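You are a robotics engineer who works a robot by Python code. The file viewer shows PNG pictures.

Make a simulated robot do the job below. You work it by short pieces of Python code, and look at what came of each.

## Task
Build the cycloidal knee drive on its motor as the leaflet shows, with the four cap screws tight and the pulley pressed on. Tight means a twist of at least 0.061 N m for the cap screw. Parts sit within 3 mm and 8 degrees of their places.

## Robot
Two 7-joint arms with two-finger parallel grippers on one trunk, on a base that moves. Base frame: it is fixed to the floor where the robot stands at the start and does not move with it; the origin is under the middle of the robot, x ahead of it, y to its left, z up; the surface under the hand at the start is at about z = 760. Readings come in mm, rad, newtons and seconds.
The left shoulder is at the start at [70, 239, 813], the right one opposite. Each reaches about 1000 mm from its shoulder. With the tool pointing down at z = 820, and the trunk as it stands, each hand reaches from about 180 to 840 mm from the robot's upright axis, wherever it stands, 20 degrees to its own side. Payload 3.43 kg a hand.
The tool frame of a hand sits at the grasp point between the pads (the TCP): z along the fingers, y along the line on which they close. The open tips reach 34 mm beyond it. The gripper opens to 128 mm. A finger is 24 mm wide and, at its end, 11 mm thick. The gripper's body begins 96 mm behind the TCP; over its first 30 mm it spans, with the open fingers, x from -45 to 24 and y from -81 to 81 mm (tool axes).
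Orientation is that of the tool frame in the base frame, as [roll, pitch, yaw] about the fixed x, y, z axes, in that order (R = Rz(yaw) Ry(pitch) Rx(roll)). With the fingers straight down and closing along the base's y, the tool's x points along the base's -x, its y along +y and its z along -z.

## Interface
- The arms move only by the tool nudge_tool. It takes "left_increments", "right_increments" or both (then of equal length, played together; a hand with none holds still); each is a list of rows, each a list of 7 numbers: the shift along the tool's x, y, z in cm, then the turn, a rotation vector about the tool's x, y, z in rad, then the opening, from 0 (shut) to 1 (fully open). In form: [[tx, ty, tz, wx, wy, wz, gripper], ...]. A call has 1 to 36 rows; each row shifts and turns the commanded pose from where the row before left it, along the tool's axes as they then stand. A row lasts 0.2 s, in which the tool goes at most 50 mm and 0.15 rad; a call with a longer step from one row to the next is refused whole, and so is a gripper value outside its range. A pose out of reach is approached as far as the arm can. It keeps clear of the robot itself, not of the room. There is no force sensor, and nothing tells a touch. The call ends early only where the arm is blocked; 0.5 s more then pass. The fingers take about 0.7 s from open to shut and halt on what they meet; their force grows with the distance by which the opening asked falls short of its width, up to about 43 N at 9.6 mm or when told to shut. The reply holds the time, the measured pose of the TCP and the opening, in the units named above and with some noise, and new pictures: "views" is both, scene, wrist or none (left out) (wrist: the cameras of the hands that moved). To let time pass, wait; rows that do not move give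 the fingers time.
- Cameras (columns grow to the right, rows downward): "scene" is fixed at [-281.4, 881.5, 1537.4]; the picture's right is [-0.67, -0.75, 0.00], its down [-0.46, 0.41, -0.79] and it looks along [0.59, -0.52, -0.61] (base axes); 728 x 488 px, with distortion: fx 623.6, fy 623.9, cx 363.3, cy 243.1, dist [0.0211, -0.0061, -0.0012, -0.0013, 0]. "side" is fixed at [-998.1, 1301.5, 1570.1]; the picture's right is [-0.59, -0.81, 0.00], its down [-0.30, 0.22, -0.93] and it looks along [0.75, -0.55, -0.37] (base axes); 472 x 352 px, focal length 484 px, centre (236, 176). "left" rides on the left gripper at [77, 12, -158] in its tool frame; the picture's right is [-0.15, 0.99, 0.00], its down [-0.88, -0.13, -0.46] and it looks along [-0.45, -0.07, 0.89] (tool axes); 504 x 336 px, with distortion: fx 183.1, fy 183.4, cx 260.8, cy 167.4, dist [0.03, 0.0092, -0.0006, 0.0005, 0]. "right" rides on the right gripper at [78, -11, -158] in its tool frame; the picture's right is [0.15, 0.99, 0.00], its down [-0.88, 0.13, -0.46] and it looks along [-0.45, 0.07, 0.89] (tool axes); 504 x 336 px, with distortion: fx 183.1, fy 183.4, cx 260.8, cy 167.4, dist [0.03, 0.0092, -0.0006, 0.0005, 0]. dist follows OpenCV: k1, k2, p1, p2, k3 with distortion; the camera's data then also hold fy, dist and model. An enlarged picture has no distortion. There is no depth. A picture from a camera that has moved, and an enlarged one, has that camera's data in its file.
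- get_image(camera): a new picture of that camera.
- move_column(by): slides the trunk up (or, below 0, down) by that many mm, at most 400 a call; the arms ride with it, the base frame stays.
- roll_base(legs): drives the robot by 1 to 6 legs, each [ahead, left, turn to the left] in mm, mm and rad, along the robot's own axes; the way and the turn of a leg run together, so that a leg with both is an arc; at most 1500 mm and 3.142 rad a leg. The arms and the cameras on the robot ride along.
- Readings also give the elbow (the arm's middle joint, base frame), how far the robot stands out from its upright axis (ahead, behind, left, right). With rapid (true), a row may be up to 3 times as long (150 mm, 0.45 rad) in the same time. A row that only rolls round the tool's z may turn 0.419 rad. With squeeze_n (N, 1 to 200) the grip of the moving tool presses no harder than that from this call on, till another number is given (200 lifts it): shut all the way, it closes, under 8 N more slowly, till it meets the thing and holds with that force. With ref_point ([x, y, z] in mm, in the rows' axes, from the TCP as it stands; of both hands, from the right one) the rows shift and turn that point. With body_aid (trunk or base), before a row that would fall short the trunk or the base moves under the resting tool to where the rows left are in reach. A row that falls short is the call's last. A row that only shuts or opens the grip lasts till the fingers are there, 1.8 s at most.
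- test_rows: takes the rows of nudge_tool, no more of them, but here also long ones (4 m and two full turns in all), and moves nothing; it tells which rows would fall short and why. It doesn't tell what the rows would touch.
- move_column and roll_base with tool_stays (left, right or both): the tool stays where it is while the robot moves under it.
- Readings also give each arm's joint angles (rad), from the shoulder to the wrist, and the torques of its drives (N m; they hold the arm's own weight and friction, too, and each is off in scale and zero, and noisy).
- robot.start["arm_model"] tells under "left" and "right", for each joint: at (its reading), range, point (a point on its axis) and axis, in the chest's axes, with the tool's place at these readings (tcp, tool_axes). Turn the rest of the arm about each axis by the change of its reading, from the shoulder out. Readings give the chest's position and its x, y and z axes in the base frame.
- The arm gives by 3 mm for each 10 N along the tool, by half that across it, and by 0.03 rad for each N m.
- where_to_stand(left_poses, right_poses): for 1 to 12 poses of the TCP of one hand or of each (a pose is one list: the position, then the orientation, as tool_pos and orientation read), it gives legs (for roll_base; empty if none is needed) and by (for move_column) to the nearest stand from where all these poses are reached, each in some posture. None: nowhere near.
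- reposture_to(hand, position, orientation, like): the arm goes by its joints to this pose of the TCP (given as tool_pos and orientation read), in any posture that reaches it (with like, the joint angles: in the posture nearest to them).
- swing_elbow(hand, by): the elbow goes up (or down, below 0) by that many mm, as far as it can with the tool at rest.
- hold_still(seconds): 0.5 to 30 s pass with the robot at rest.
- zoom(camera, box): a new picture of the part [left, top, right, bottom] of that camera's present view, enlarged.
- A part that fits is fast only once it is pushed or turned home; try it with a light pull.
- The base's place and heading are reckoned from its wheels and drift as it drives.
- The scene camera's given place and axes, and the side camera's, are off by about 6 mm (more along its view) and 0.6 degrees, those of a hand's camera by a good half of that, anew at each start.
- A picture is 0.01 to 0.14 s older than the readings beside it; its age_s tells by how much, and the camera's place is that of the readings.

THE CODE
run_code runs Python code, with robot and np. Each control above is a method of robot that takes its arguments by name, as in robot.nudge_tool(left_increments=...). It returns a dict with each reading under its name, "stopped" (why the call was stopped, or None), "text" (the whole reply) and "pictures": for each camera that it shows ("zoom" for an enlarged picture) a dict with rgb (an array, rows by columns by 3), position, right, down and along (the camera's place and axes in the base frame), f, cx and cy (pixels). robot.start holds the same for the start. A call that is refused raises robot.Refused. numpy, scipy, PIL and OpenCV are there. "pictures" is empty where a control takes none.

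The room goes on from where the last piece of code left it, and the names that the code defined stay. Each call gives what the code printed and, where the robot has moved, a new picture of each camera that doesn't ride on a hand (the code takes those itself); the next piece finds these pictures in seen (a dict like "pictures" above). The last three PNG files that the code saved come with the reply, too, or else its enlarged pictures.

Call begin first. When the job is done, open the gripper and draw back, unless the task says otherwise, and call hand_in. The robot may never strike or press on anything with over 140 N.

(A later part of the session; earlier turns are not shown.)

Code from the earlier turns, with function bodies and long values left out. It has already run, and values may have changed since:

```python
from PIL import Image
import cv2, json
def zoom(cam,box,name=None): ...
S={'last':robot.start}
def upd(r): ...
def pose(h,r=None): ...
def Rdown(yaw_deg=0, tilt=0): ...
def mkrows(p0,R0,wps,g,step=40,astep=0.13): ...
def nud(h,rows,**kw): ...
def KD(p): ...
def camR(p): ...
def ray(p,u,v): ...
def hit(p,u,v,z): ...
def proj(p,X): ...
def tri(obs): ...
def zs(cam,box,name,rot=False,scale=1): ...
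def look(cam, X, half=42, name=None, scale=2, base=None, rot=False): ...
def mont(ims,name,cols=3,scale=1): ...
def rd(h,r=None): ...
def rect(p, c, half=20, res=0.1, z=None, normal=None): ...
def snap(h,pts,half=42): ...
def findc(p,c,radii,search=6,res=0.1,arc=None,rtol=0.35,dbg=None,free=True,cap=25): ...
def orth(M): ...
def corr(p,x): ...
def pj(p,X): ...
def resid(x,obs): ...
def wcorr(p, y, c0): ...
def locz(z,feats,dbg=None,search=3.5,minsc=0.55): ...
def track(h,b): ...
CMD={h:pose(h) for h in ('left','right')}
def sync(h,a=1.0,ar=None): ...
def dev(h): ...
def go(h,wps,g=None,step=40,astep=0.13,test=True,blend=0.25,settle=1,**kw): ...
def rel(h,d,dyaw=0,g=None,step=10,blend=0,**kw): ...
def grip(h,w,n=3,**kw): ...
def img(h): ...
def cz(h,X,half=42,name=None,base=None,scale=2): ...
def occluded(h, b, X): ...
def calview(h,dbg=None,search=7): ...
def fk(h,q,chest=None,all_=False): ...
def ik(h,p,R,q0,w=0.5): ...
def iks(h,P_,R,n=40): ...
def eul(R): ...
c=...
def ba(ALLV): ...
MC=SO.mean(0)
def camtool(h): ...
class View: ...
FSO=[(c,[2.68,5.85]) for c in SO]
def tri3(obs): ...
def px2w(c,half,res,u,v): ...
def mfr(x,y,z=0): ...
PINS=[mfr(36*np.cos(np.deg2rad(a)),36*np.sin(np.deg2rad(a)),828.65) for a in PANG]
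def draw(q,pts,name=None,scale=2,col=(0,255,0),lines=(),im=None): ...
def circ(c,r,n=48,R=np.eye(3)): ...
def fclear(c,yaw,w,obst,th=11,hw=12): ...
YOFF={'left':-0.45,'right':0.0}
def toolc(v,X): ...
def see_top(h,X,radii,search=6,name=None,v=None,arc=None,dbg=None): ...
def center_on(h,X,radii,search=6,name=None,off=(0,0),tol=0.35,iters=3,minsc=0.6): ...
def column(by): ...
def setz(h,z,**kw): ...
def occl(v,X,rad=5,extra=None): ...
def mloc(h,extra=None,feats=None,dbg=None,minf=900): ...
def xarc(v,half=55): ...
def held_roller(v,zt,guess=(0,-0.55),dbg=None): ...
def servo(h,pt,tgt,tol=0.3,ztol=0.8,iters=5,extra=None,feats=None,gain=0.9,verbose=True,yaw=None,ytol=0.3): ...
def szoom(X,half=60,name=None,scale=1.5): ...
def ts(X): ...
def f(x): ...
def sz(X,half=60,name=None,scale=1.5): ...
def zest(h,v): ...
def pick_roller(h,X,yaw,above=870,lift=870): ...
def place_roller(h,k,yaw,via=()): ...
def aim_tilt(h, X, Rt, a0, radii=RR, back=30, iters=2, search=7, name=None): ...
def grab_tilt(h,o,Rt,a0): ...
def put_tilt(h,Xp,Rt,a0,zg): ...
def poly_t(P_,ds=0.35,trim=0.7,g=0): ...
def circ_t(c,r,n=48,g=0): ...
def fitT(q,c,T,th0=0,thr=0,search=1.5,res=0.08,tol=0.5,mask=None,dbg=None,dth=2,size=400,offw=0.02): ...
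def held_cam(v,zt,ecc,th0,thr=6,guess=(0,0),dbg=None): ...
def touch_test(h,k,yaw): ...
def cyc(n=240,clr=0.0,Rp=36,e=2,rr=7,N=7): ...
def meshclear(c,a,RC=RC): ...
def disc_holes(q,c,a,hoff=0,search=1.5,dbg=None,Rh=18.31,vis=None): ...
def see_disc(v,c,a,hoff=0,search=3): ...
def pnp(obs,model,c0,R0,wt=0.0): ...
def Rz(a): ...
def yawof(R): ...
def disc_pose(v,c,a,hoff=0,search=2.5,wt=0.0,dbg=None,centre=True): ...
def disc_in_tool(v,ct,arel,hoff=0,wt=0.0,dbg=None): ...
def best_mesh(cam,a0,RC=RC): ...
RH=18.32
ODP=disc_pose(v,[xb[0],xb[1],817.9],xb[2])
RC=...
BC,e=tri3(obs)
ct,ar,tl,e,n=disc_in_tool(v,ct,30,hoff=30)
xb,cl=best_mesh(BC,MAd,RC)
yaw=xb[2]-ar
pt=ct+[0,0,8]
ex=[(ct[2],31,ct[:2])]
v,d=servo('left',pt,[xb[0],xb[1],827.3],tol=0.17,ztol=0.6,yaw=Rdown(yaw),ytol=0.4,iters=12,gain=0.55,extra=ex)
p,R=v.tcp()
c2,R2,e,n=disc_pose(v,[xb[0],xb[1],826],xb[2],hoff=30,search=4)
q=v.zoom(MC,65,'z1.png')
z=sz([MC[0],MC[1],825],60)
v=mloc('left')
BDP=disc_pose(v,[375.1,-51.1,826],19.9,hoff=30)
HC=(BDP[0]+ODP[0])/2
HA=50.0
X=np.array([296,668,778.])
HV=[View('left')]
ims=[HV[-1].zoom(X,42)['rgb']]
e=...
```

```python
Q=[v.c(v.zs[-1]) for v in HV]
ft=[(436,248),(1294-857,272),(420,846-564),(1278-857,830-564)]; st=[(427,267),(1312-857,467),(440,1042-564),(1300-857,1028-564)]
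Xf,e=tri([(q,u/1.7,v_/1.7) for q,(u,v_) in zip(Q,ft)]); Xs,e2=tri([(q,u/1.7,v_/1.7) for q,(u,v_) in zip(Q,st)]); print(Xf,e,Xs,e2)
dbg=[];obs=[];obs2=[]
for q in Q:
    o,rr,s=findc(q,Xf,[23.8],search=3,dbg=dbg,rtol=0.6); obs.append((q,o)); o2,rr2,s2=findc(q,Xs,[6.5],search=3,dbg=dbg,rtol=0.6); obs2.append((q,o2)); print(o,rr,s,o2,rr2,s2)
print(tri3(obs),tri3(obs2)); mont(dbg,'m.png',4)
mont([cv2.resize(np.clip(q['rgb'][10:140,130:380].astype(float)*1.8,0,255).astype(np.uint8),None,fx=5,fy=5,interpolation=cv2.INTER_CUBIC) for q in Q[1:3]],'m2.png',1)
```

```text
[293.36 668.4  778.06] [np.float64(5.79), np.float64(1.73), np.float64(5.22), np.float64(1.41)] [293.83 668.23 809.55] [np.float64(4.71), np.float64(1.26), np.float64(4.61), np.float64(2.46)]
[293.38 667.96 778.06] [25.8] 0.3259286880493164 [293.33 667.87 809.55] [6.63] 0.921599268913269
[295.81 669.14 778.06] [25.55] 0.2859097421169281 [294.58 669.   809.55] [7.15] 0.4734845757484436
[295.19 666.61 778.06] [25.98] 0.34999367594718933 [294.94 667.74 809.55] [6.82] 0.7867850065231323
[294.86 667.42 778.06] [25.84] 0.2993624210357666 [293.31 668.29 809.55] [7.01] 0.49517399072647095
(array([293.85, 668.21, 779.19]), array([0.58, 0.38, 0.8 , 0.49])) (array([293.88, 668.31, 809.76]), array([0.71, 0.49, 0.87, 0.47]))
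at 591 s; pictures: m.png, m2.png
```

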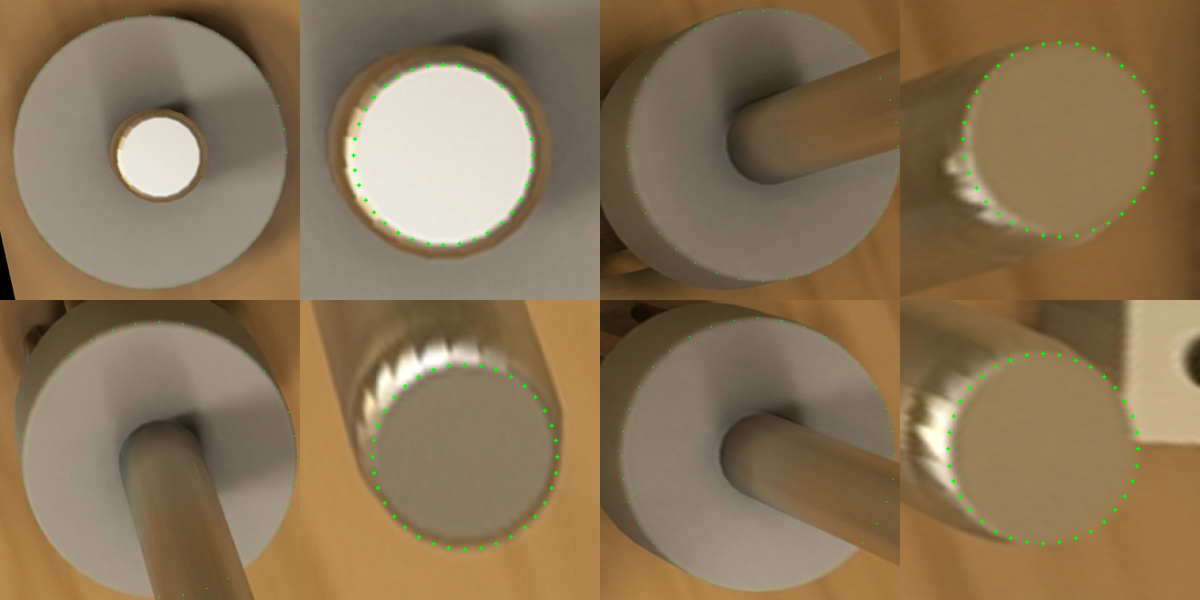

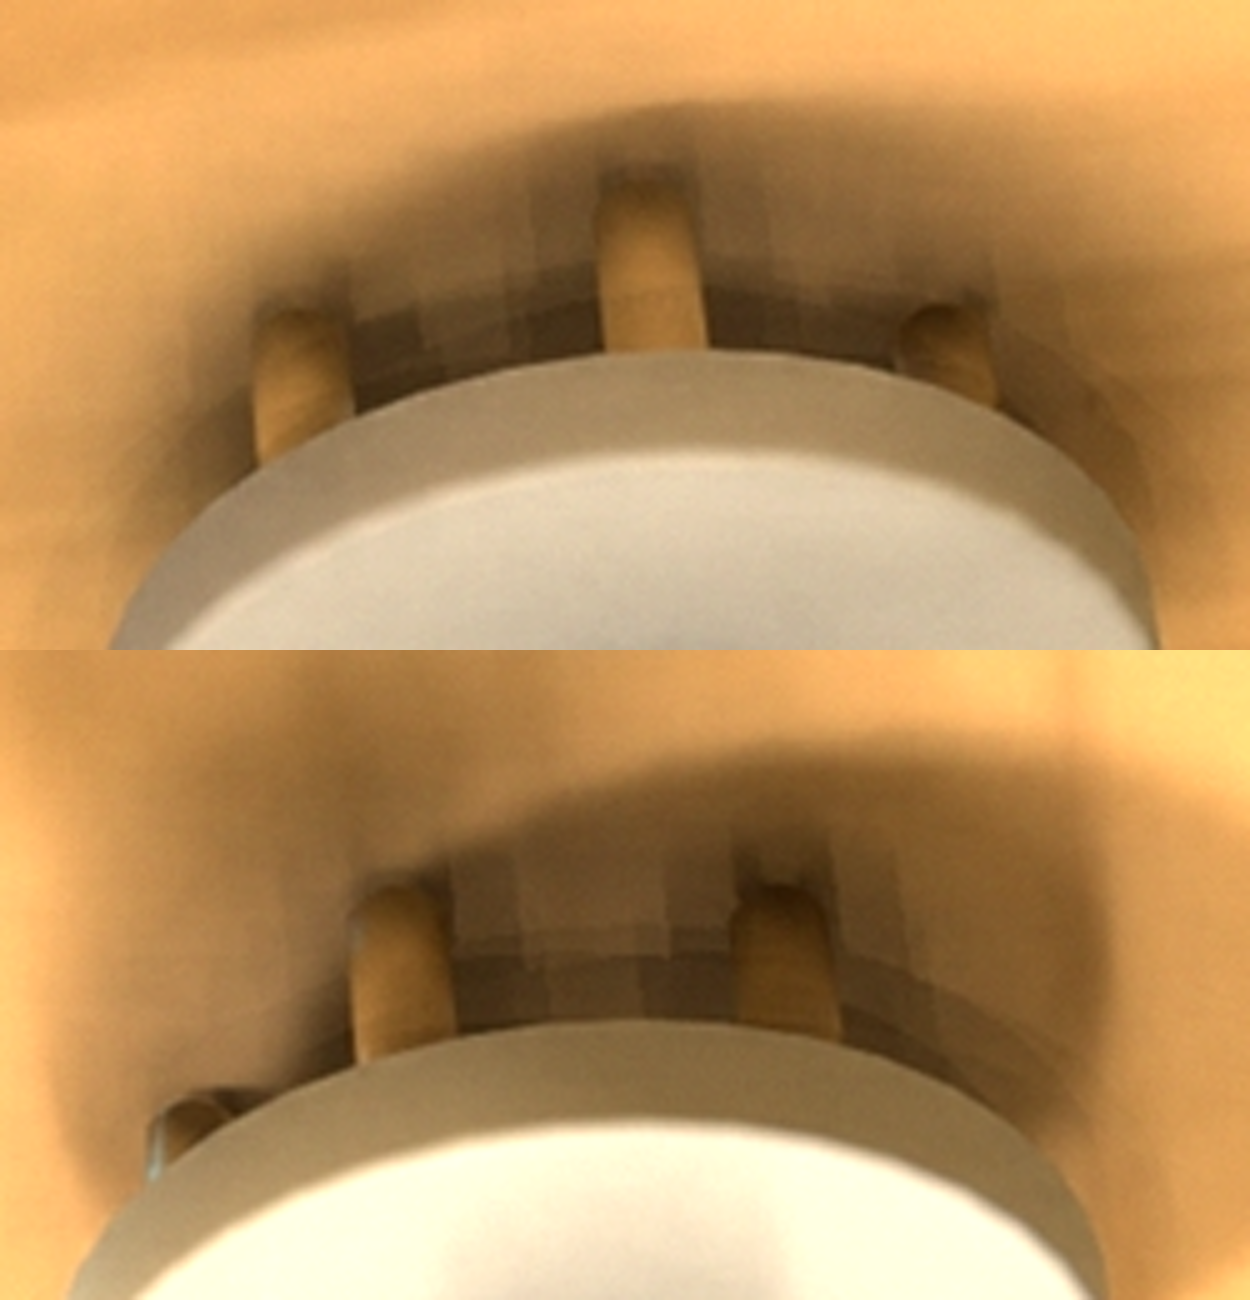

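```python
FC=[]
for q in Q:
    o,rr,s=findc(q,[293.9,668.2,779.2],[25.8],search=3,rtol=0.5); FC.append(o); print(o,rr,s)
def pin_angle(q,c,u,v_,Rp=18.32):
    o,d=ray(q,u,v_); d2=d[:2]/np.linalg.norm(d[:2]); w=o[:2]-c[:2]; b=w@d2; t=-b-np.sqrt(b*b-(w@w-Rp*Rp)); X=w+t*d2
    return np.rad2deg(np.arctan2(X[1],X[0]))
cv=lambda x,y:((x+.5)/5-.5+130,(y+.5)/5-.5+10)
for i,x,y in [(1,652.5,300),(1,303.5,400),(2,404.5,350),(2,788.5,350)]: print(pin_angle(Q[i],FC[i],*cv(x,y))%60)
print('pin dia',103/5*np.linalg.norm((FC[1]-Q[1]['position'])@Q[1]['along']-12)/Q[1]['f'])
```

```text
[293.32 667.99 779.2 ] [25.7] 0.9859854578971863
[294.55 668.9  779.2 ] [25.67] 0.7088845372200012
[294.69 668.19 779.2 ] [25.8] 0.8379833698272705
[293.05 668.18 779.2 ] [25.63] 0.7521814703941345
8.364704559048732
7.652673303807816
8.288860519863533
8.363737686165422
pin dia 4.780674249193836
at 591 s; pictures: none, as the robot has not moved
```

```python
HP=8.3; X=np.array([293.9,668.2,779.2]); yawg=-21
go('left',[(CMD['left'][0]+[0,0,45],None),([X[0],X[1],900],Rdown(yawg)),([X[0],X[1],860],Rdown(yawg))],g=40/128,step=25,settle=2)
v,o=center_on('left',X,[25.75],search=4,iters=2,minsc=0.5)
sync('left',0.3,0.2); setz('left',820,step=8,settle=2)
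v,o,rr,s=see_top('left',o,[25.75],3); t=toolc(v,o); print(t,s,rr); zs_=[zest('left',v)]; yw=[yawof(v.tcp()[1]),yawof(pose('left')[1])]
for i in range(3):
    if abs(t[1]-YOFF['left'])<0.4: break
    rel('left',v.tcp()[1]@[0,(t[1]-YOFF['left'])*0.8,0],settle=2)
    v,o,rr,s=see_top('left',o,[25.75],3); t=toolc(v,o); print(t,s,rr); zs_.append(zest('left',v)); yw+=[yawof(v.tcp()[1])]
gw=grip('left',0,n=7,squeeze_n=25)
v=View('left'); zs_.append(zest('left',v)); zt=np.mean(zs_)-779.2; yw+=[yawof(v.tcp()[1])]; print(gw,zs_,zt,yw)
setz('left',860,step=8,settle=2)
def held_hub(v,zt,guess=(0,-.5),dbg=None):
    p,R=v.tcp(); X=p+R@[guess[0],guess[1],zt]; q=v.get(X,27)
    o,rr,s=findc(q,X,[25.75],search=2.5,dbg=dbg,arc=xarc(v,62),free=False)
    o2,rr2,s2=findc(q,o+R@[0,0,-30.6],[6.7],search=2,dbg=dbg)
    return toolc(v,o),toolc(v,o2),rr2,round(s,2),round(s2,2)
dbg=[]; v=View('left'); res_=held_hub(v,zt,dbg=dbg); print(res_); mont(dbg,'m.png',2); draw(v.c(v.zs[-1]),[],'z1.png')
HREL=HP-np.mean(yw); print(HREL)
```

```text
centre [293.31 669.26 779.2 ] [25.74] 0.96 tcp [294.73 666.96 859.05] d [-1.23  2.81  0.  ]
 centre [293.   668.97 779.2 ] [25.65] 0.9 tcp [293.47 669.75 858.55] d [-0.27 -0.27  0.  ]
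[-0.67 -1.06 42.06] 0.6287443041801453 [25.68]
[-0.27 -0.77 40.85] 0.645637035369873 [25.67]
14.9 [np.float64(821.2810197325811), np.float64(820.3424819530404), np.float64(820.5435394795513)] 41.522347055057594 [np.float64(-20.997351753836575), np.float64(-21.004211851196565), np.float64(-20.975138125023857), np.float64(-21.062315808833052)]
(array([-0.76, -0.49, 41.52]), array([-1.33, -0.68, 10.92]), array([6.89]), 0.97, 0.67)
29.309754384722513
at 602 s; pictures: scene, side, m.png, z1.png
```

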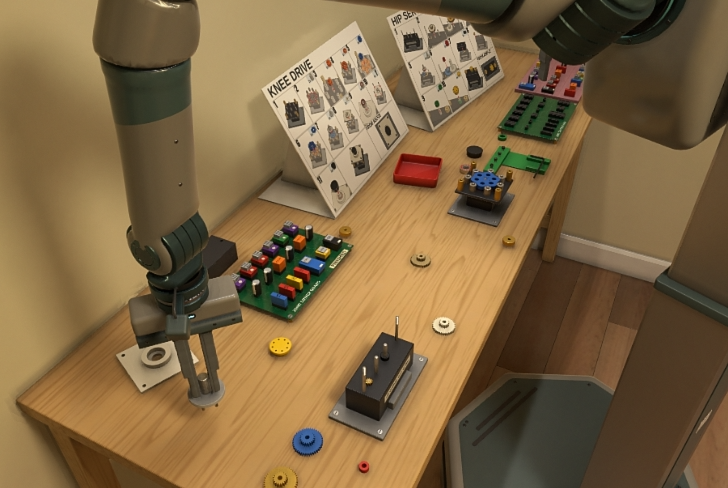

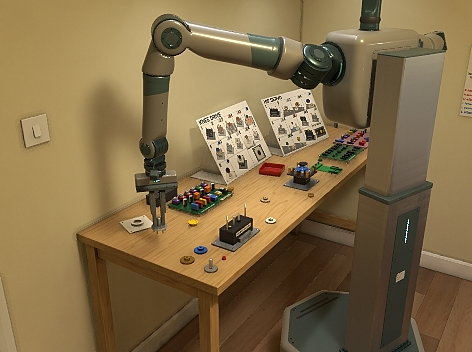

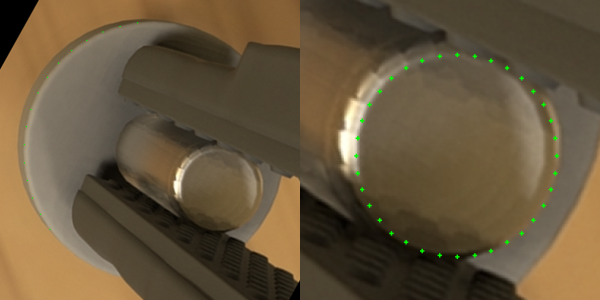

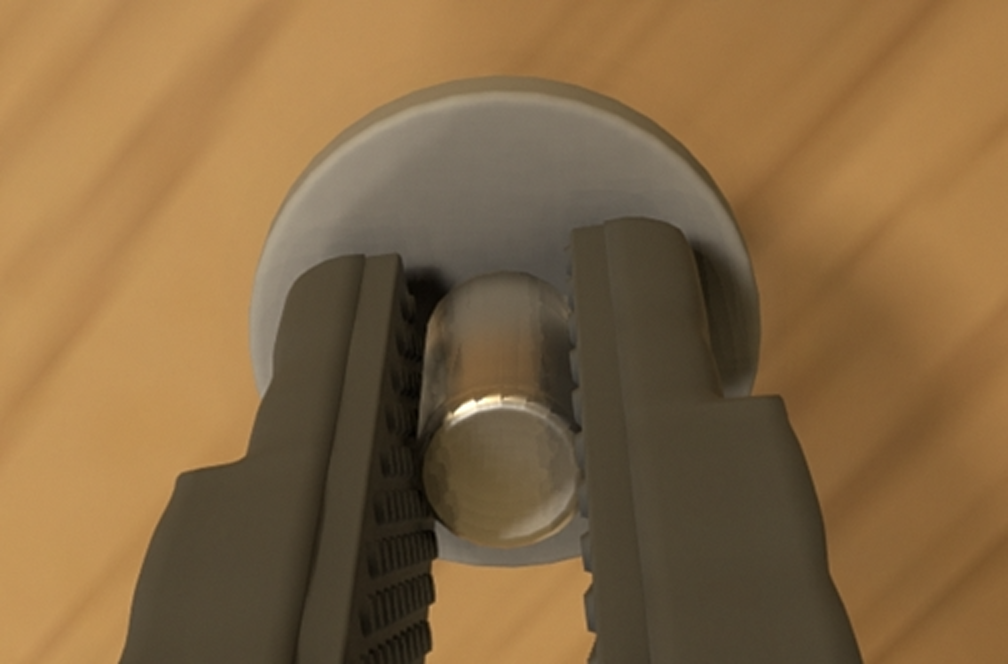

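```python
fc=res_[0]; pt=np.array([fc[0],fc[1],zt+21.3]); yaw=HA-60-HREL; ex=[(zt,27,fc[:2])]; print(yaw)
go('left',[([300,660,940],None),([380,450,950],None),([410,200,950],Rdown(yaw)),([HC[0],HC[1],930],Rdown(yaw))],step=30)
go('left',[([HC[0],HC[1],833+pt[2]],Rdown(yaw))],step=12,settle=2)
print(S['last']['left_joint angles'])
v=mloc('left',extra=ex); print(held_hub(v,zt))
v,d=servo('left',pt,[HC[0],HC[1],829],tol=0.3,yaw=Rdown(yaw),ytol=0.4,iters=6,gain=0.6,extra=ex)
def sloc(feats=FSO,X=None):
    z=sz(MC if X is None else X,60); obs=[]
    for c,radii in feats:
        o,rr,s=findc(z,c,radii,search=2.5,res=0.15)
        if s>0.7: obs.append((c,pj(z,o)[0]))
    du=np.mean([uv-pj(z,c)[0] for c,uv in obs],0); z=dict(z); z['cx']+=du[0]; z['cy']+=du[1]
    print(' scene',len(obs),du,np.std([uv-pj(z,c)[0] for c,uv in obs],0)); return z
def crop(z,X,w=150,h=120,k=4):
    u,v_=np.round(pj(z,X)[0]).astype(int); z=dict(z); x0=max(0,u-w); y0=max(0,v_-h)
    z['rgb']=np.ascontiguousarray(z['rgb'][y0:v_+h,x0:u+w]); z['cx']-=x0; z['cy']-=y0; return z
z=crop(sloc(),[MC[0],MC[1],832],110,85); p,R=v.tcp(); c=p+R@pt; L=[]
for k in range(6):
    X=c+RH*np.array([np.cos(np.deg2rad(HA+60*k)),np.sin(np.deg2rad(HA+60*k)),0]); r_=z['right']*2.5
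    L+=[[X+r_+[0,0,1],X+r_+[0,0,15]],[X-r_+[0,0,1],X-r_+[0,0,15]]]
L.append(circ(c+[0,0,21.3],25.9))
z['rgb']=np.clip(z['rgb']*1.6,0,255).astype(np.uint8)
mont([draw(z,[],scale=4),draw(z,[],scale=4,lines=L)],'m.png',2)
```

```text
-39.30975438472251
Traceback (most recent call last):
  File "code85", line 3, in <module>
    go('left',[([300,660,940],None),([380,450,950],None),([410,200,950],Rdown(yaw)),([HC[0],HC[1],930],Rdown(yaw))],step=30)
    ~~^^^^^^^^^^^^^^^^^^^^^^^^^^^^^^^^^^^^^^^^^^^^^^^^^^^^^^^^^^^^^^^^^^^^^^^^^^^^^^^^^^^^^^^^^^^^^^^^^^^^^^^^^^^^^^^^^^^^^^
  File "code20", line 16, in go
    raise RuntimeError('TEST: '+t)
RuntimeError: TEST: left hand would fall short: row 19, 20, 21, 22, 23, 24, 25, 26, 27, 28, 29 (row 19: joint 1, 2 at its end (1 is at the shoulder); short by 11.0 mm and 0.017 rad; another posture of the arm reaches the last pose; with body_aid the robot looks for a place from which the rows are in reach)
at 602 s; pictures: scene, side
```

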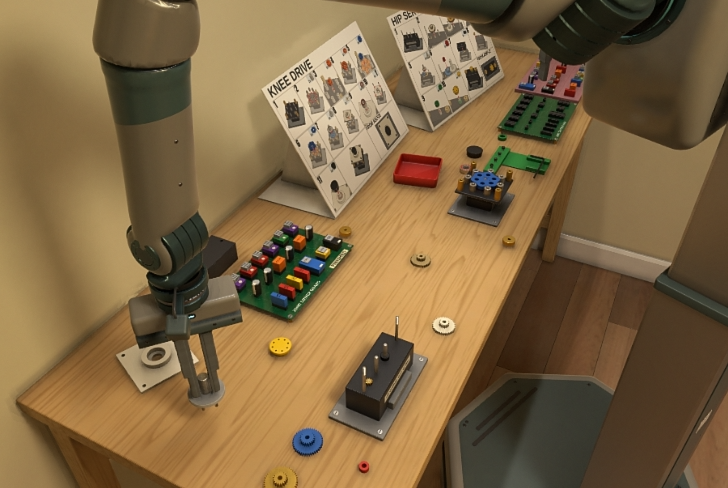

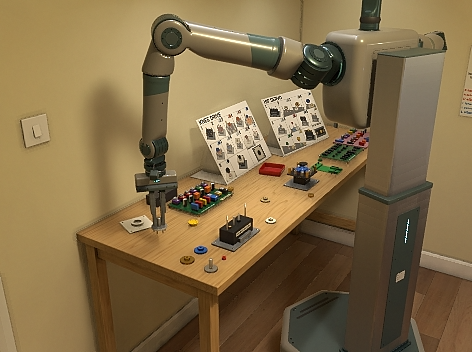

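```python
go('left',[([310,600,990],None)],step=25)
q0=np.array(S['last']['left_joint angles']); print(q0)
for qg in ([1.6,1.6,-2.0,2.1,1.4,-1.3,0.3],[1.2,1.7,-1.6,2.1,1.4,-1.3,0.3]):
    q1,e=ik('left',np.array([310,600,990.]),CMD['left'][1],np.array(qg)); print(q1,e)
    for t in np.linspace(0,1,7):
        p,R,pts=fk('left',q0+t*(q1-q0),all_=True); print('  ',p,R[:,2],pts[3])
```

```text
[-0.56  2.37 -0.73  2.11 -0.67  0.14  2.44]
[ 1.62  1.84 -1.9   2.1   1.42 -1.34 -0.08] 0.0006552750808524898
   [308.86 600.69 991.76] [-0.    0.01 -1.  ] [ 246.14  553.7  1556.98]
   [ 361.96  663.24 1049.93] [ 0.4   0.14 -0.91] [ 140.84  580.82 1573.36]
   [ 361.2   734.66 1090.07] [ 0.55  0.37 -0.75] [  47.71  604.2  1547.62]
   [ 326.35  776.85 1082.19] [ 0.47  0.53 -0.7 ] [ -17.95  623.76 1491.55]
   [ 297.77  763.46 1035.53] [ 0.3   0.51 -0.8 ] [ -48.19  639.51 1421.82]
   [296.25 695.65 991.93] [ 0.14  0.3  -0.94] [ -43.5   651.57 1355.97]
   [310. 600. 990.] [-0.  0. -1.] [ -12.03  660.12 1308.69]
[ 1.22  1.82 -1.6   2.1   1.46 -1.21 -0.06] 0.0006558407312637921
   [308.86 600.69 991.76] [-0.    0.01 -1.  ] [ 246.14  553.7  1556.98]
   [ 363.74  647.75 1035.46] [ 0.37  0.1  -0.93] [ 158.55  580.97 1567.54]
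   [ 375.51  708.45 1069.81] [ 0.53  0.3  -0.8 ] [  80.72  604.68 1547.86]
   [ 352.14  749.99 1069.77] [ 0.48  0.46 -0.75] [  22.45  624.69 1505.35]
   [ 322.44  745.87 1036.5 ] [ 0.32  0.47 -0.82] [ -10.35  640.92 1450.37]
   [308.5  690.21 998.53] [ 0.15  0.29 -0.94] [ -16.36  653.33 1394.38]
   [310. 600. 990.] [-0.  0. -1.] [   1.11  661.98 1348.09]
at 604 s; pictures: scene, side
```

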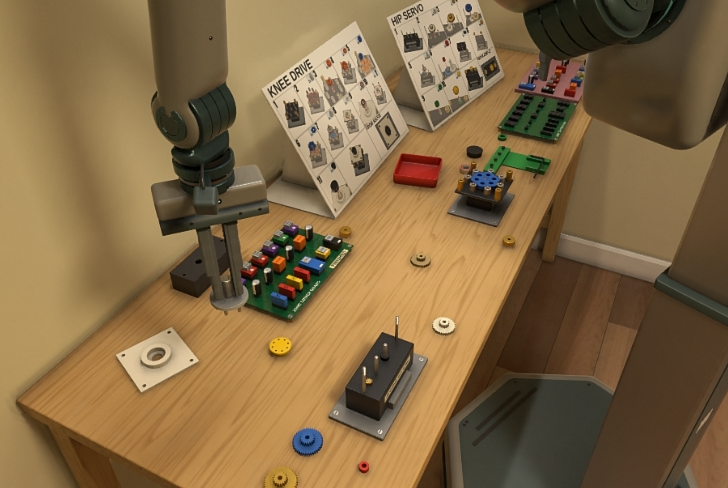

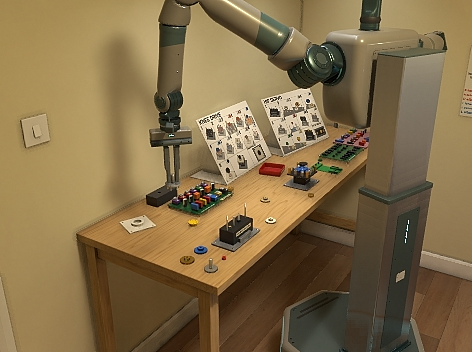

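```python
Rk=CMD['left'][1]
q1,e=ik('left',np.array([310,600,990.]),Rk,np.array([1.45,1.7,-1.8,2.1,1.4,-1.3,0.3]))
r=upd(robot.reposture_to(hand='left',position=[310,600,990],orientation=eul(Rk),like=[float(a) for a in q1])); print(r['stopped'],r['left_joint angles'],r['left_grip_width'])
CMD['left']=(np.array([310,600,990.]),Rk); print(dev('left')); sync('left',0.5)
v=View('left'); print(held_hub(v,zt))
go('left',[([380,450,950],None),([410,200,950],Rdown(yaw)),([HC[0],HC[1],930],Rdown(yaw))],step=30)
go('left',[([HC[0],HC[1],833+pt[2]],Rdown(yaw))],step=12,settle=2)
print(S['last']['left_joint angles'])
v=mloc('left',extra=ex); print(held_hub(v,zt))
v,d=servo('left',pt,[HC[0],HC[1],829],tol=0.3,yaw=Rdown(yaw),ytol=0.4,iters=6,gain=0.6,extra=ex)
def sloc(feats=FSO,X=None):
    z=sz(MC if X is None else X,60); obs=[]
    for c,radii in feats:
        o,rr,s=findc(z,c,radii,search=2.5,res=0.15)
        if s>0.7: obs.append((c,pj(z,o)[0]))
    du=np.mean([uv-pj(z,c)[0] for c,uv in obs],0); z=dict(z); z['cx']+=du[0]; z['cy']+=du[1]
    print(' scene',len(obs),du,np.std([uv-pj(z,c)[0] for c,uv in obs],0)); return z
def crop(z,X,w=150,h=120,k=4):
    u,v_=np.round(pj(z,X)[0]).astype(int); z=dict(z); x0=max(0,u-w); y0=max(0,v_-h)
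    z['rgb']=np.ascontiguousarray(z['rgb'][y0:v_+h,x0:u+w]); z['cx']-=x0; z['cy']-=y0; return z
z=crop(sloc(),[MC[0],MC[1],832],110,85); p,R=v.tcp(); c=p+R@pt; L=[]
for k in range(6):
    X=c+RH*np.array([np.cos(np.deg2rad(HA+60*k)),np.sin(np.deg2rad(HA+60*k)),0]); r_=z['right']*2.5
    L+=[[X+r_+[0,0,1],X+r_+[0,0,15]],[X-r_+[0,0,1],X-r_+[0,0,15]]]
L.append(circ(c+[0,0,21.3],25.9))
z['rgb']=np.clip(z['rgb']*1.6,0,255).astype(np.uint8)
mont([draw(z,[],scale=4),draw(z,[],scale=4,lines=L)],'m.png',2)
```

```text
Traceback (most recent call last):
  File "code87", line 4, in <module>
    r=upd(robot.reposture_to(hand='left',position=[310,600,990],orientation=eul(Rk),like=[float(a) for a in q1])); print(r['stopped'],r['left_joint angles'],r['left_grip_width'])
          ~~~~~~~~~~~~~~~~~~^^^^^^^^^^^^^^^^^^^^^^^^^^^^^^^^^^^^^^^^^^^^^^^^^^^^^^^^^^^^^^^^^^^^^^^^^^^^^^^^^^^^
Refused: it found no way there; nothing moved
at 604 s; pictures: scene, side
```

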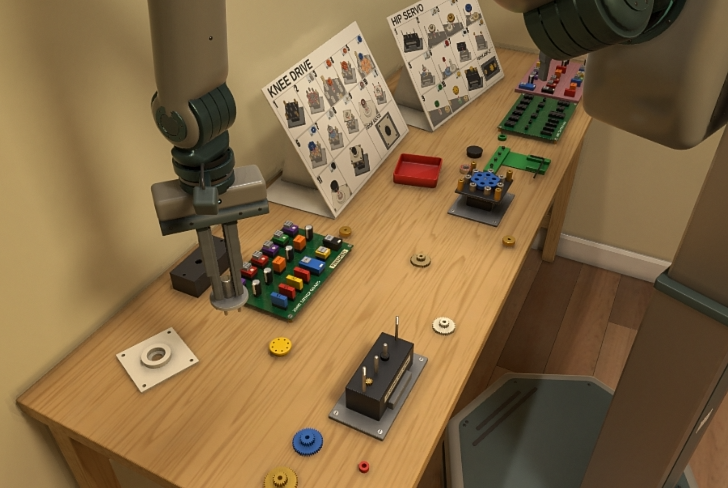

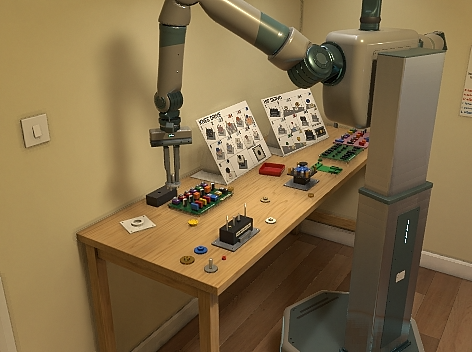

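```python
Pk=np.array([310,600,990.])
stages=[]; qp=q0
for qg in ([-0.3,2.25,-0.8,2.1,2.1,-0.3,-0.5],[0.5,1.95,-1.2,2.1,1.6,-0.8,-0.2],[1.45,1.8,-1.8,2.1,1.4,-1.3,0]):
    q1,e=ik('left',Pk,Rk,np.array(qg)); stages.append(q1)
    D=[fk('left',qp+t*(q1-qp)) for t in np.linspace(0,1,11)]
    print(q1,round(e,3),'max dev',max(np.linalg.norm(p-Pk) for p,R in D).round(0),'min z',min(p[2] for p,R in D).round(0),'tilt',max(np.rad2deg(np.arccos(-R[2,2])) for p,R in D).round(0)); qp=q1
```

```text
[-0.49  2.31 -0.71  2.1   2.12 -0.22 -0.38] 0.001 max dev 42.0 min z 990.0 tilt 10.0
[ 0.5   1.87 -1.07  2.1   1.53 -0.97 -0.04] 0.001 max dev 31.0 min z 990.0 tilt 3.0
[ 1.46  1.83 -1.78  2.1   1.43 -1.29 -0.07] 0.0 max dev 12.0 min z 990.0 tilt 0.0
at 604 s; pictures: none, as the robot has not moved
```

```python
for q1 in stages:
    r=upd(robot.reposture_to(hand='left',position=[310,600,990],orientation=eul(Rk),like=[float(a) for a in q1])); print(r['stopped'],r['left_joint angles'],r['left_grip_width'])
CMD['left']=(Pk.copy(),Rk); print(dev('left')); sync('left',0.5)
v=View('left'); print(held_hub(v,zt))
```

```text
Traceback (most recent call last):
  File "code89", line 3, in <module>
    r=upd(robot.reposture_to(hand='left',position=[310,600,990],orientation=eul(Rk),like=[float(a) for a in q1])); print(r['stopped'],r['left_joint angles'],r['left_grip_width'])
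          ~~~~~~~~~~~~~~~~~~^^^^^^^^^^^^^^^^^^^^^^^^^^^^^^^^^^^^^^^^^^^^^^^^^^^^^^^^^^^^^^^^^^^^^^^^^^^^^^^^^^^^
Refused: it found no way there; nothing moved
at 604 s; pictures: scene, side
```

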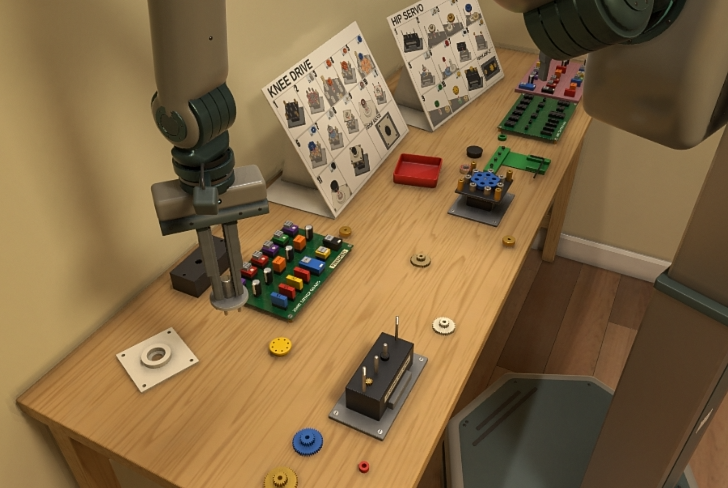

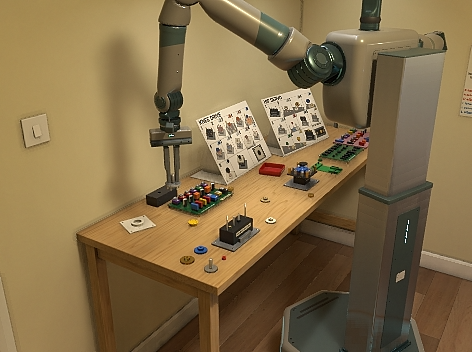

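```python
go('left',[([310,600,990],Rdown(-130))]); print(S['last']['left_joint angles'])
for i in range(3):
    r=upd(robot.swing_elbow(hand='left',by=-80)); print(r['stopped'],r['left_joint angles'],r['left_elbow'],dev('left'))
```

```text
[-0.29, 2.168, -0.719, 2.107, -1.354, 0.433, 1.121]
None [0.257, 1.93, -0.916, 2.107, -1.562, 0.852, 1.196] [57.3, 648.6, 1451.1] (array([-0.27,  0.8 ,  0.97]), array([-0.03,  0.17,  0.16]))
None [0.93, 1.833, -1.375, 2.107, -1.655, 1.124, 1.185] [10.0, 663.4, 1373.7] (array([-0.57,  0.7 ,  0.88]), array([-0.03,  0.17,  0.16]))
None [1.379, 1.85, -1.628, 2.124, -1.651, 1.339, 1.15] [-14.1, 659.8, 1307.4] (array([-0.68,  0.6 ,  0.97]), array([-0.14,  0.12, -0.3 ]))
at 614 s; pictures: scene, side
```

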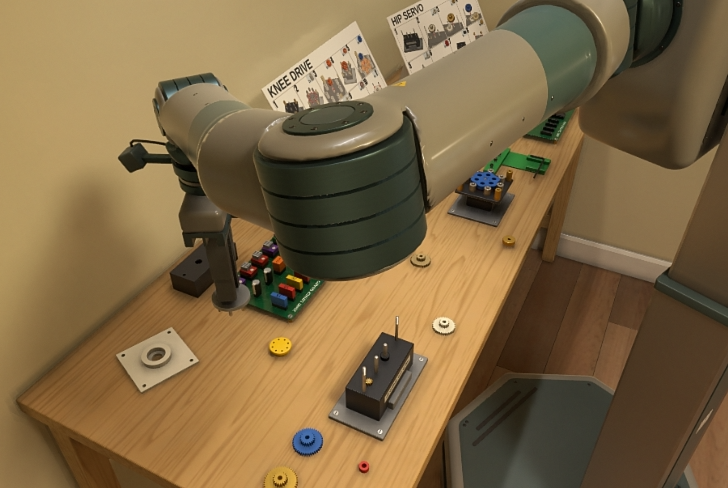

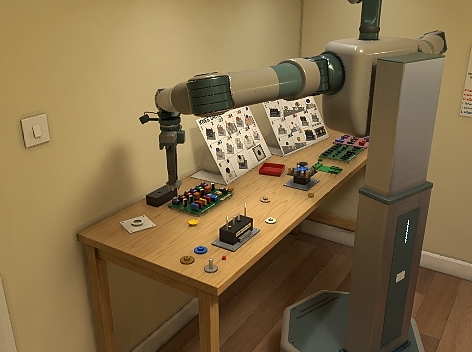

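```python
sync('left',0.5)
v=View('left'); print(held_hub(v,zt))
yaw=HA-240-HREL
go('left',[([380,450,950],Rdown(-170)),([400,200,950],Rdown(yaw)),([HC[0],HC[1],930],Rdown(yaw))],step=30)
go('left',[([HC[0],HC[1],833+pt[2]],Rdown(yaw))],step=12,settle=2)
print(S['last']['left_joint angles'])
v=mloc('left',extra=ex); print(held_hub(v,zt))
v,d=servo('left',pt,[HC[0],HC[1],829],tol=0.3,yaw=Rdown(yaw),ytol=0.4,iters=6,gain=0.6,extra=ex)
def sloc(feats=FSO,X=None):
    z=sz(MC if X is None else X,60); obs=[]
    for c,radii in feats:
        o,rr,s=findc(z,c,radii,search=2.5,res=0.15)
        if s>0.7: obs.append((c,pj(z,o)[0]))
    du=np.mean([uv-pj(z,c)[0] for c,uv in obs],0); z=dict(z); z['cx']+=du[0]; z['cy']+=du[1]
    print(' scene',len(obs),du,np.std([uv-pj(z,c)[0] for c,uv in obs],0)); return z
def crop(z,X,w=150,h=120,k=4):
    u,v_=np.round(pj(z,X)[0]).astype(int); z=dict(z); x0=max(0,u-w); y0=max(0,v_-h)
    z['rgb']=np.ascontiguousarray(z['rgb'][y0:v_+h,x0:u+w]); z['cx']-=x0; z['cy']-=y0; return z
z=crop(sloc(),[MC[0],MC[1],832],110,85); p,R=v.tcp(); c=p+R@pt; L=[]
for k in range(6):
    X=c+RH*np.array([np.cos(np.deg2rad(HA+60*k)),np.sin(np.deg2rad(HA+60*k)),0]); r_=z['right']*2.5
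    L+=[[X+r_+[0,0,1],X+r_+[0,0,15]],[X-r_+[0,0,1],X-r_+[0,0,15]]]
L.append(circ(c+[0,0,21.3],25.9))
z['rgb']=np.clip(z['rgb']*1.6,0,255).astype(np.uint8)
mont([draw(z,[],scale=4),draw(z,[],scale=4,lines=L)],'m.png',2)
```

```text
(array([ 0.7 , -0.17, 41.52]), array([-0.49, -0.46, 10.92]), array([6.82]), 0.99, 0.62)
[1.211, 0.154, -1.742, 2.073, -1.998, 1.555, 1.265]
(array([ 0.71, -0.1 , 41.52]), array([-0.28, -0.49, 10.92]), array([6.86]), 0.94, 0.79)
  servo n 3 0.011 d [ 1.77 -2.36 -4.79] 0.23
  servo n 3 0.009 d [ 0.74 -0.28  0.62] 0.26
  servo n 3 0.009 d [-0.05 -0.73 -0.24] -0.24
  servo n 3 0.008 d [ 0.18  0.44 -0.25] -0.25
  servo n 3 0.002 d [ 0.79  0.07 -0.16] 0.27
  servo n 3 0.005 d [ 0.04 -0.42 -0.14] 0.26
 scene 4 [0.01 0.31] [0.12 0.04]
at 625 s; pictures: scene, side, m.png
```

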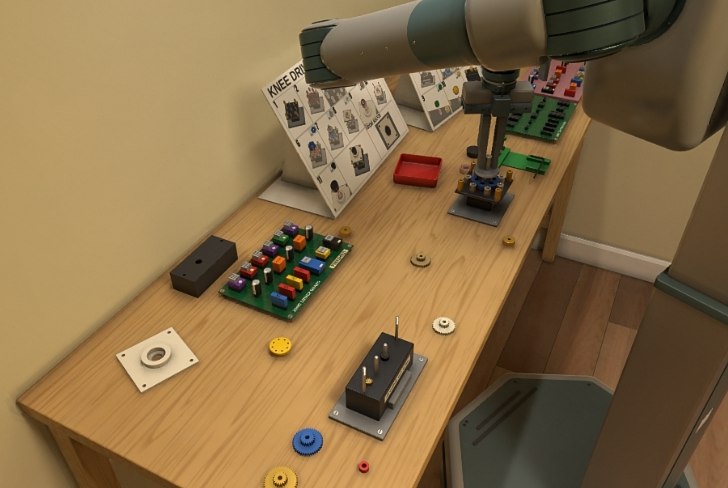

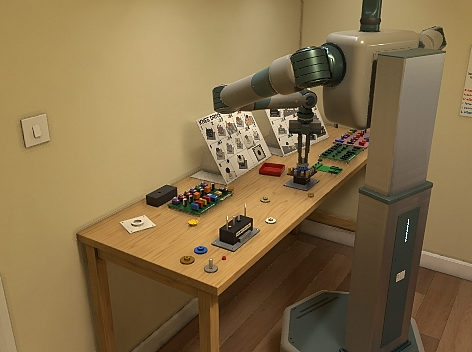

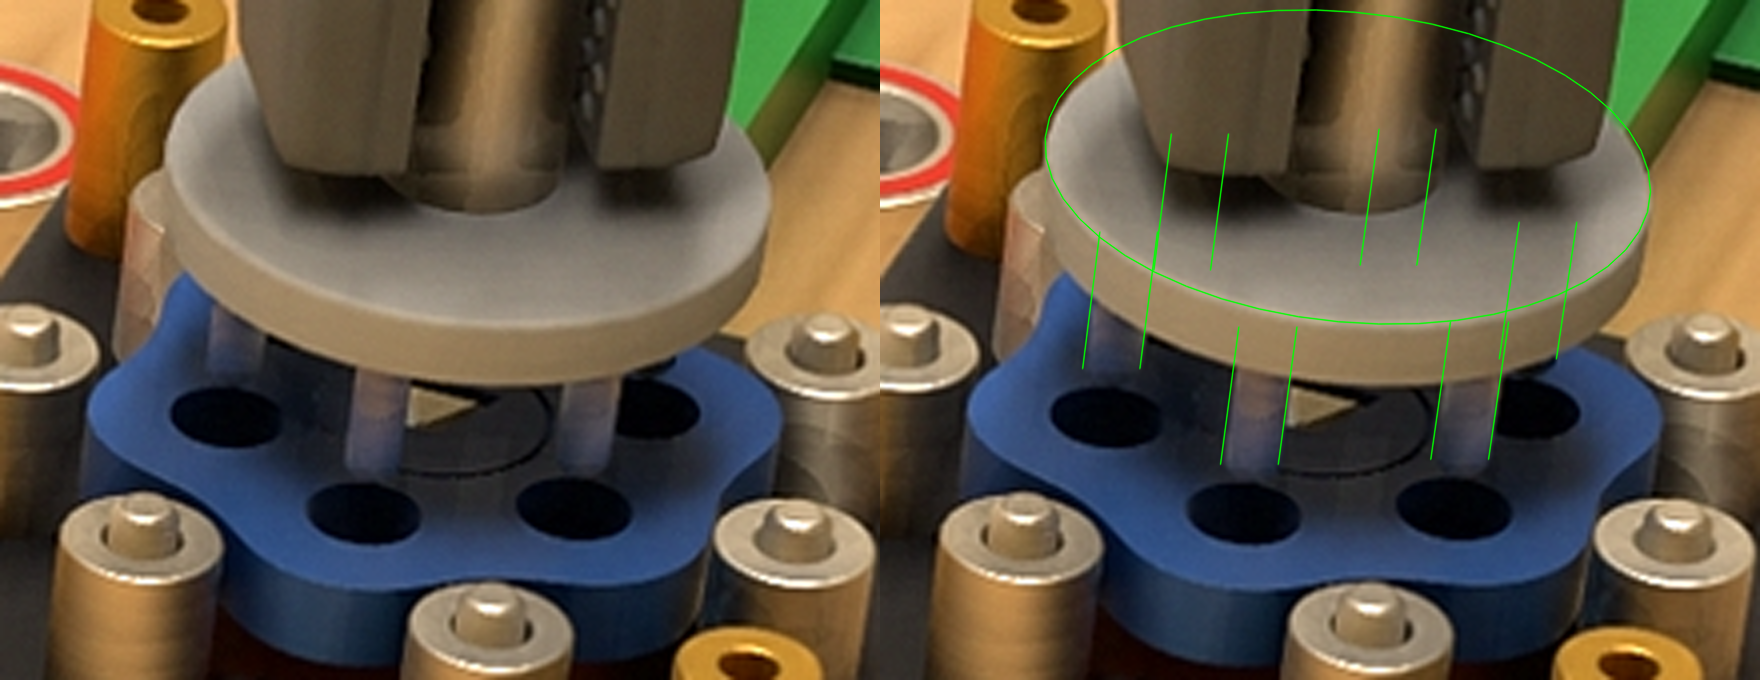

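```python
yaw-=0.5
def hub_state():
    v=mloc('left',extra=ex); p,R=v.tcp(); return v,p+R@pt-[HC[0],HC[1],0]
v,d=servo('left',pt,[HC[0],HC[1],819.5],tol=0.25,yaw=Rdown(yaw),ytol=0.4,iters=7,gain=0.55,extra=ex,ztol=0.7)
print(held_hub(v,zt))
rel('left',[d[0]*.5,d[1]*.5,-4.5+d[2]],step=1.2,settle=2)
v,e=hub_state(); print(e,held_hub(v,zt),dev('left'))
z=crop(sloc(),[MC[0],MC[1],832],110,85); p,R=v.tcp(); z['rgb']=np.clip(z['rgb']*1.6,0,255).astype(np.uint8)
draw(z,[],'z1.png',scale=4,lines=[circ(p+R@pt+[0,0,21.3],25.9)]);
```

```text
servo n 3 0.005 d [ 0.04 -0.42 -9.65] -0.24
  servo n 3 0.007 d [-0.51  0.14 -0.42] -0.27
  servo n 3 0.002 d [-0.24  0.28  0.08] -0.25
  servo n 3 0.009 d [ 0.47 -0.22 -0.9 ] 0.24
  servo n 3 0.001 d [ 0.1  -0.04  0.14] 0.25
(array([ 0.73, -0.15, 41.52]), array([-0.75, -0.35, 10.92]), array([6.68]), 0.94, 0.99)
[  0.52  -0.22 814.42] (array([-0.75, -0.43, 41.52]), array([-0.76, -0.35, 10.92]), array([6.68]), 0.94, 0.98) (array([-0.1 ,  0.28, -0.26]), array([ 0.23, -0.04, -0.2 ]))
 scene 4 [0.03 0.31] [0.14 0.04]
at 629 s; pictures: scene, side, z1.png
```

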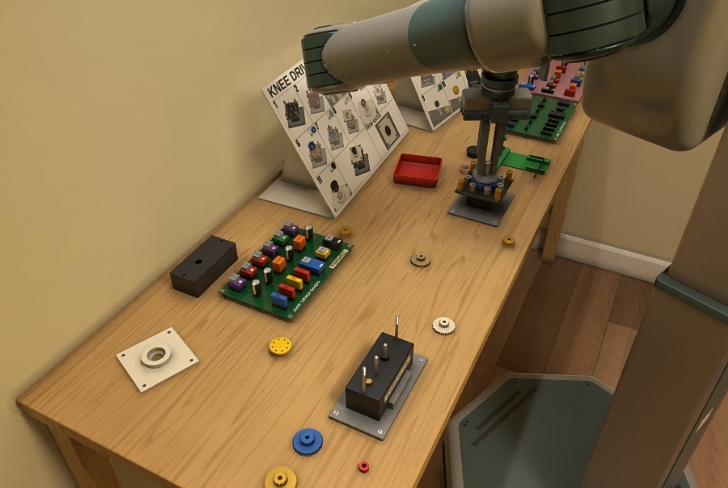

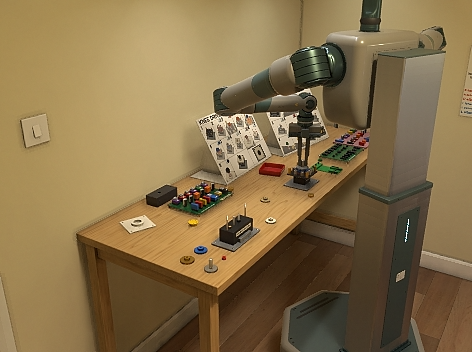

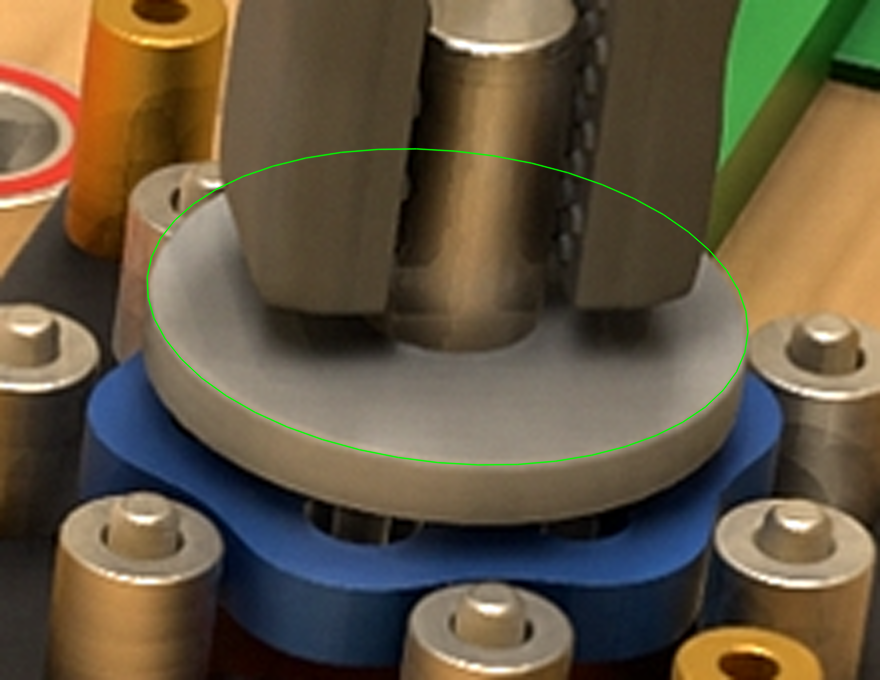

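```python
rel('left',[-0.15,0,-3.6],step=1.2,settle=2)
v,e=hub_state(); print(e,dev('left'))
grip('left',26,n=4); setz('left',915,step=8); grip('left',110,n=4)
obs=[];obs2=[];dbg=[]
for yaw_ in (-219,-140):
    go('left',[([MC[0],MC[1],915],Rdown(yaw_))],settle=2)
    v=mloc('left'); X=np.array([MC[0],MC[1],832.]); q=v.get(X,28)
    o,rr,s=findc(q,X,[25.75],search=1.2,dbg=dbg); obs.append((q,o)); o2,rr2,s2=findc(q,X+[0,0,30.6],[6.68],search=2,dbg=dbg); obs2.append((q,o2)); print(v.n,o-X,rr,s,o2-X,rr2,s2)
print(tri3(obs),tri3(obs2),MC); mont(dbg,'m.png',4)
z=crop(sloc(),[MC[0],MC[1],832],150,110); z['rgb']=np.clip(z['rgb']*1.4,0,255).astype(np.uint8)
draw(z,[],'z1.png',scale=4);
```

```text
[ -1.07  -0.57 811.01] (array([-1.25,  0.28,  0.64]), array([ 0.23, -0.04, -0.2 ]))
4 [-1.59 -0.37  0.  ] [25.81] 0.7902729511260986 [-1.54 -0.54 30.6 ] [6.67] 0.9970426559448242
4 [-1.49 -0.13  0.  ] [25.83] 0.7695451378822327 [-1.39  0.09 30.6 ] [6.72] 0.8742973208427429
(array([374.75, -53.15, 831.41]), array([0.03, 0.03])) (array([374.59, -53.09, 861.29]), array([0.02, 0.02])) [376.44 -52.92 833.39]
 scene 4 [0.02 0.3 ] [0.13 0.05]
at 638 s; pictures: scene, side, m.png, z1.png
```

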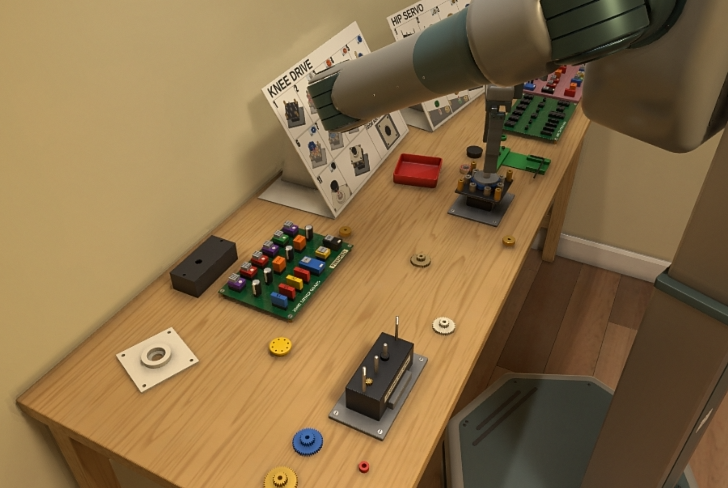

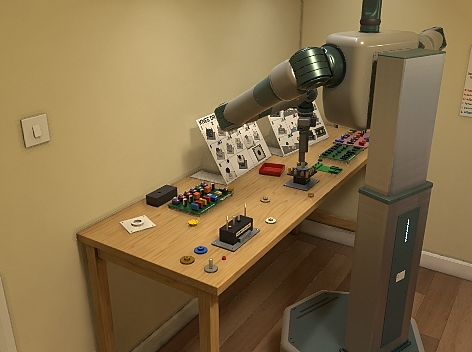

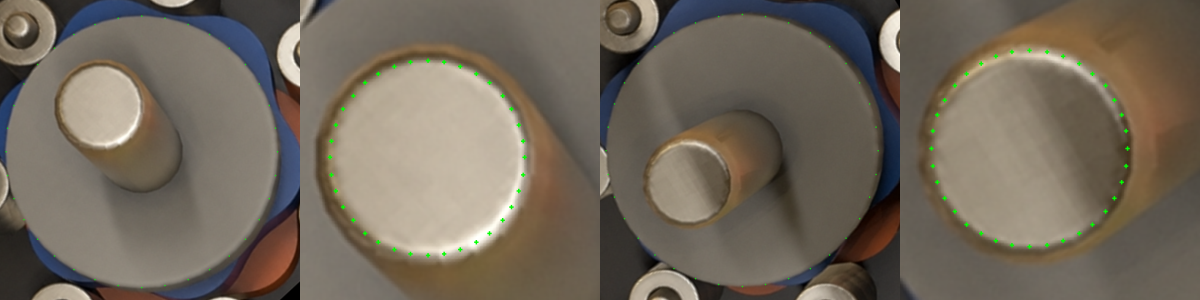

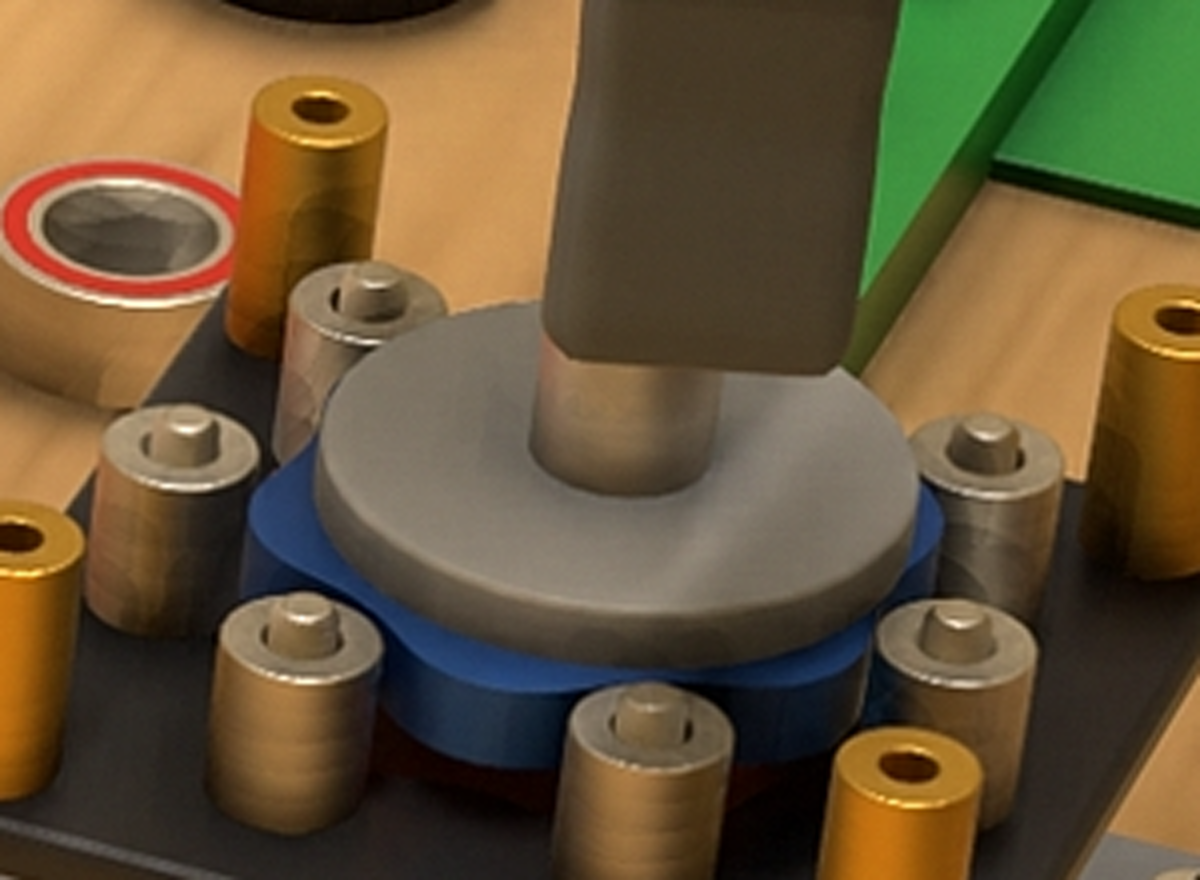

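```python
HT=861.5
def shaft_xy(v,dbg=None):
    X=np.array([MC[0],MC[1],HT]); q=v.get(X,12); o2,rr2,s2=findc(q,X,[6.68],search=2.5,dbg=dbg); return o2-X,round(rr2[0],2),round(s2,2)
go('left',[([MC[0],MC[1],915],Rdown(-200)),([MC[0],MC[1],912],Rdown(-262))],g=28/128)
go('left',[([MC[0],MC[1],874],Rdown(-262))],step=8,settle=2)
ex=[(42,26,(0,0))]
v,d=servo('left',np.array([0,YOFF['left'],0]),[MC[0],MC[1],874],tol=0.25,iters=6,gain=0.6)
print(grip('left',0,n=6,squeeze_n=8))
v=mloc('left'); print(shaft_xy(v),v.tcp()[0]-MC)
print(grip('left',26,n=4)); setz('left',912,step=8,settle=2)
dbg=[]; v=mloc('left'); print(shaft_xy(v,dbg)); v.zoom(MC,60,'z1.png');
```

```text
servo n 2 0.005 d [ 0.98 -0.83 -1.45] 0
  servo n 2 0.005 d [ 0.75 -0.6   0.59] 0
  servo n 2 0.003 d [-0.29  0.32  0.25] 0
  servo n 2 0.002 d [-0.36  0.42  0.15] 0
  servo n 2 0.002 d [ 0.21  0.04 -0.89] 0
  servo n 2 0.002 d [-0.12  0.12  0.62] 0
15.2
(array([ 0.11, -0.58,  0.  ]), np.float64(6.92), 0.97) [-0.37 -0.54 40.43]
26.0
(array([-0.29, -0.42,  0.  ]), np.float64(6.87), 1.0)
at 652 s; pictures: scene, side, z1.png
```

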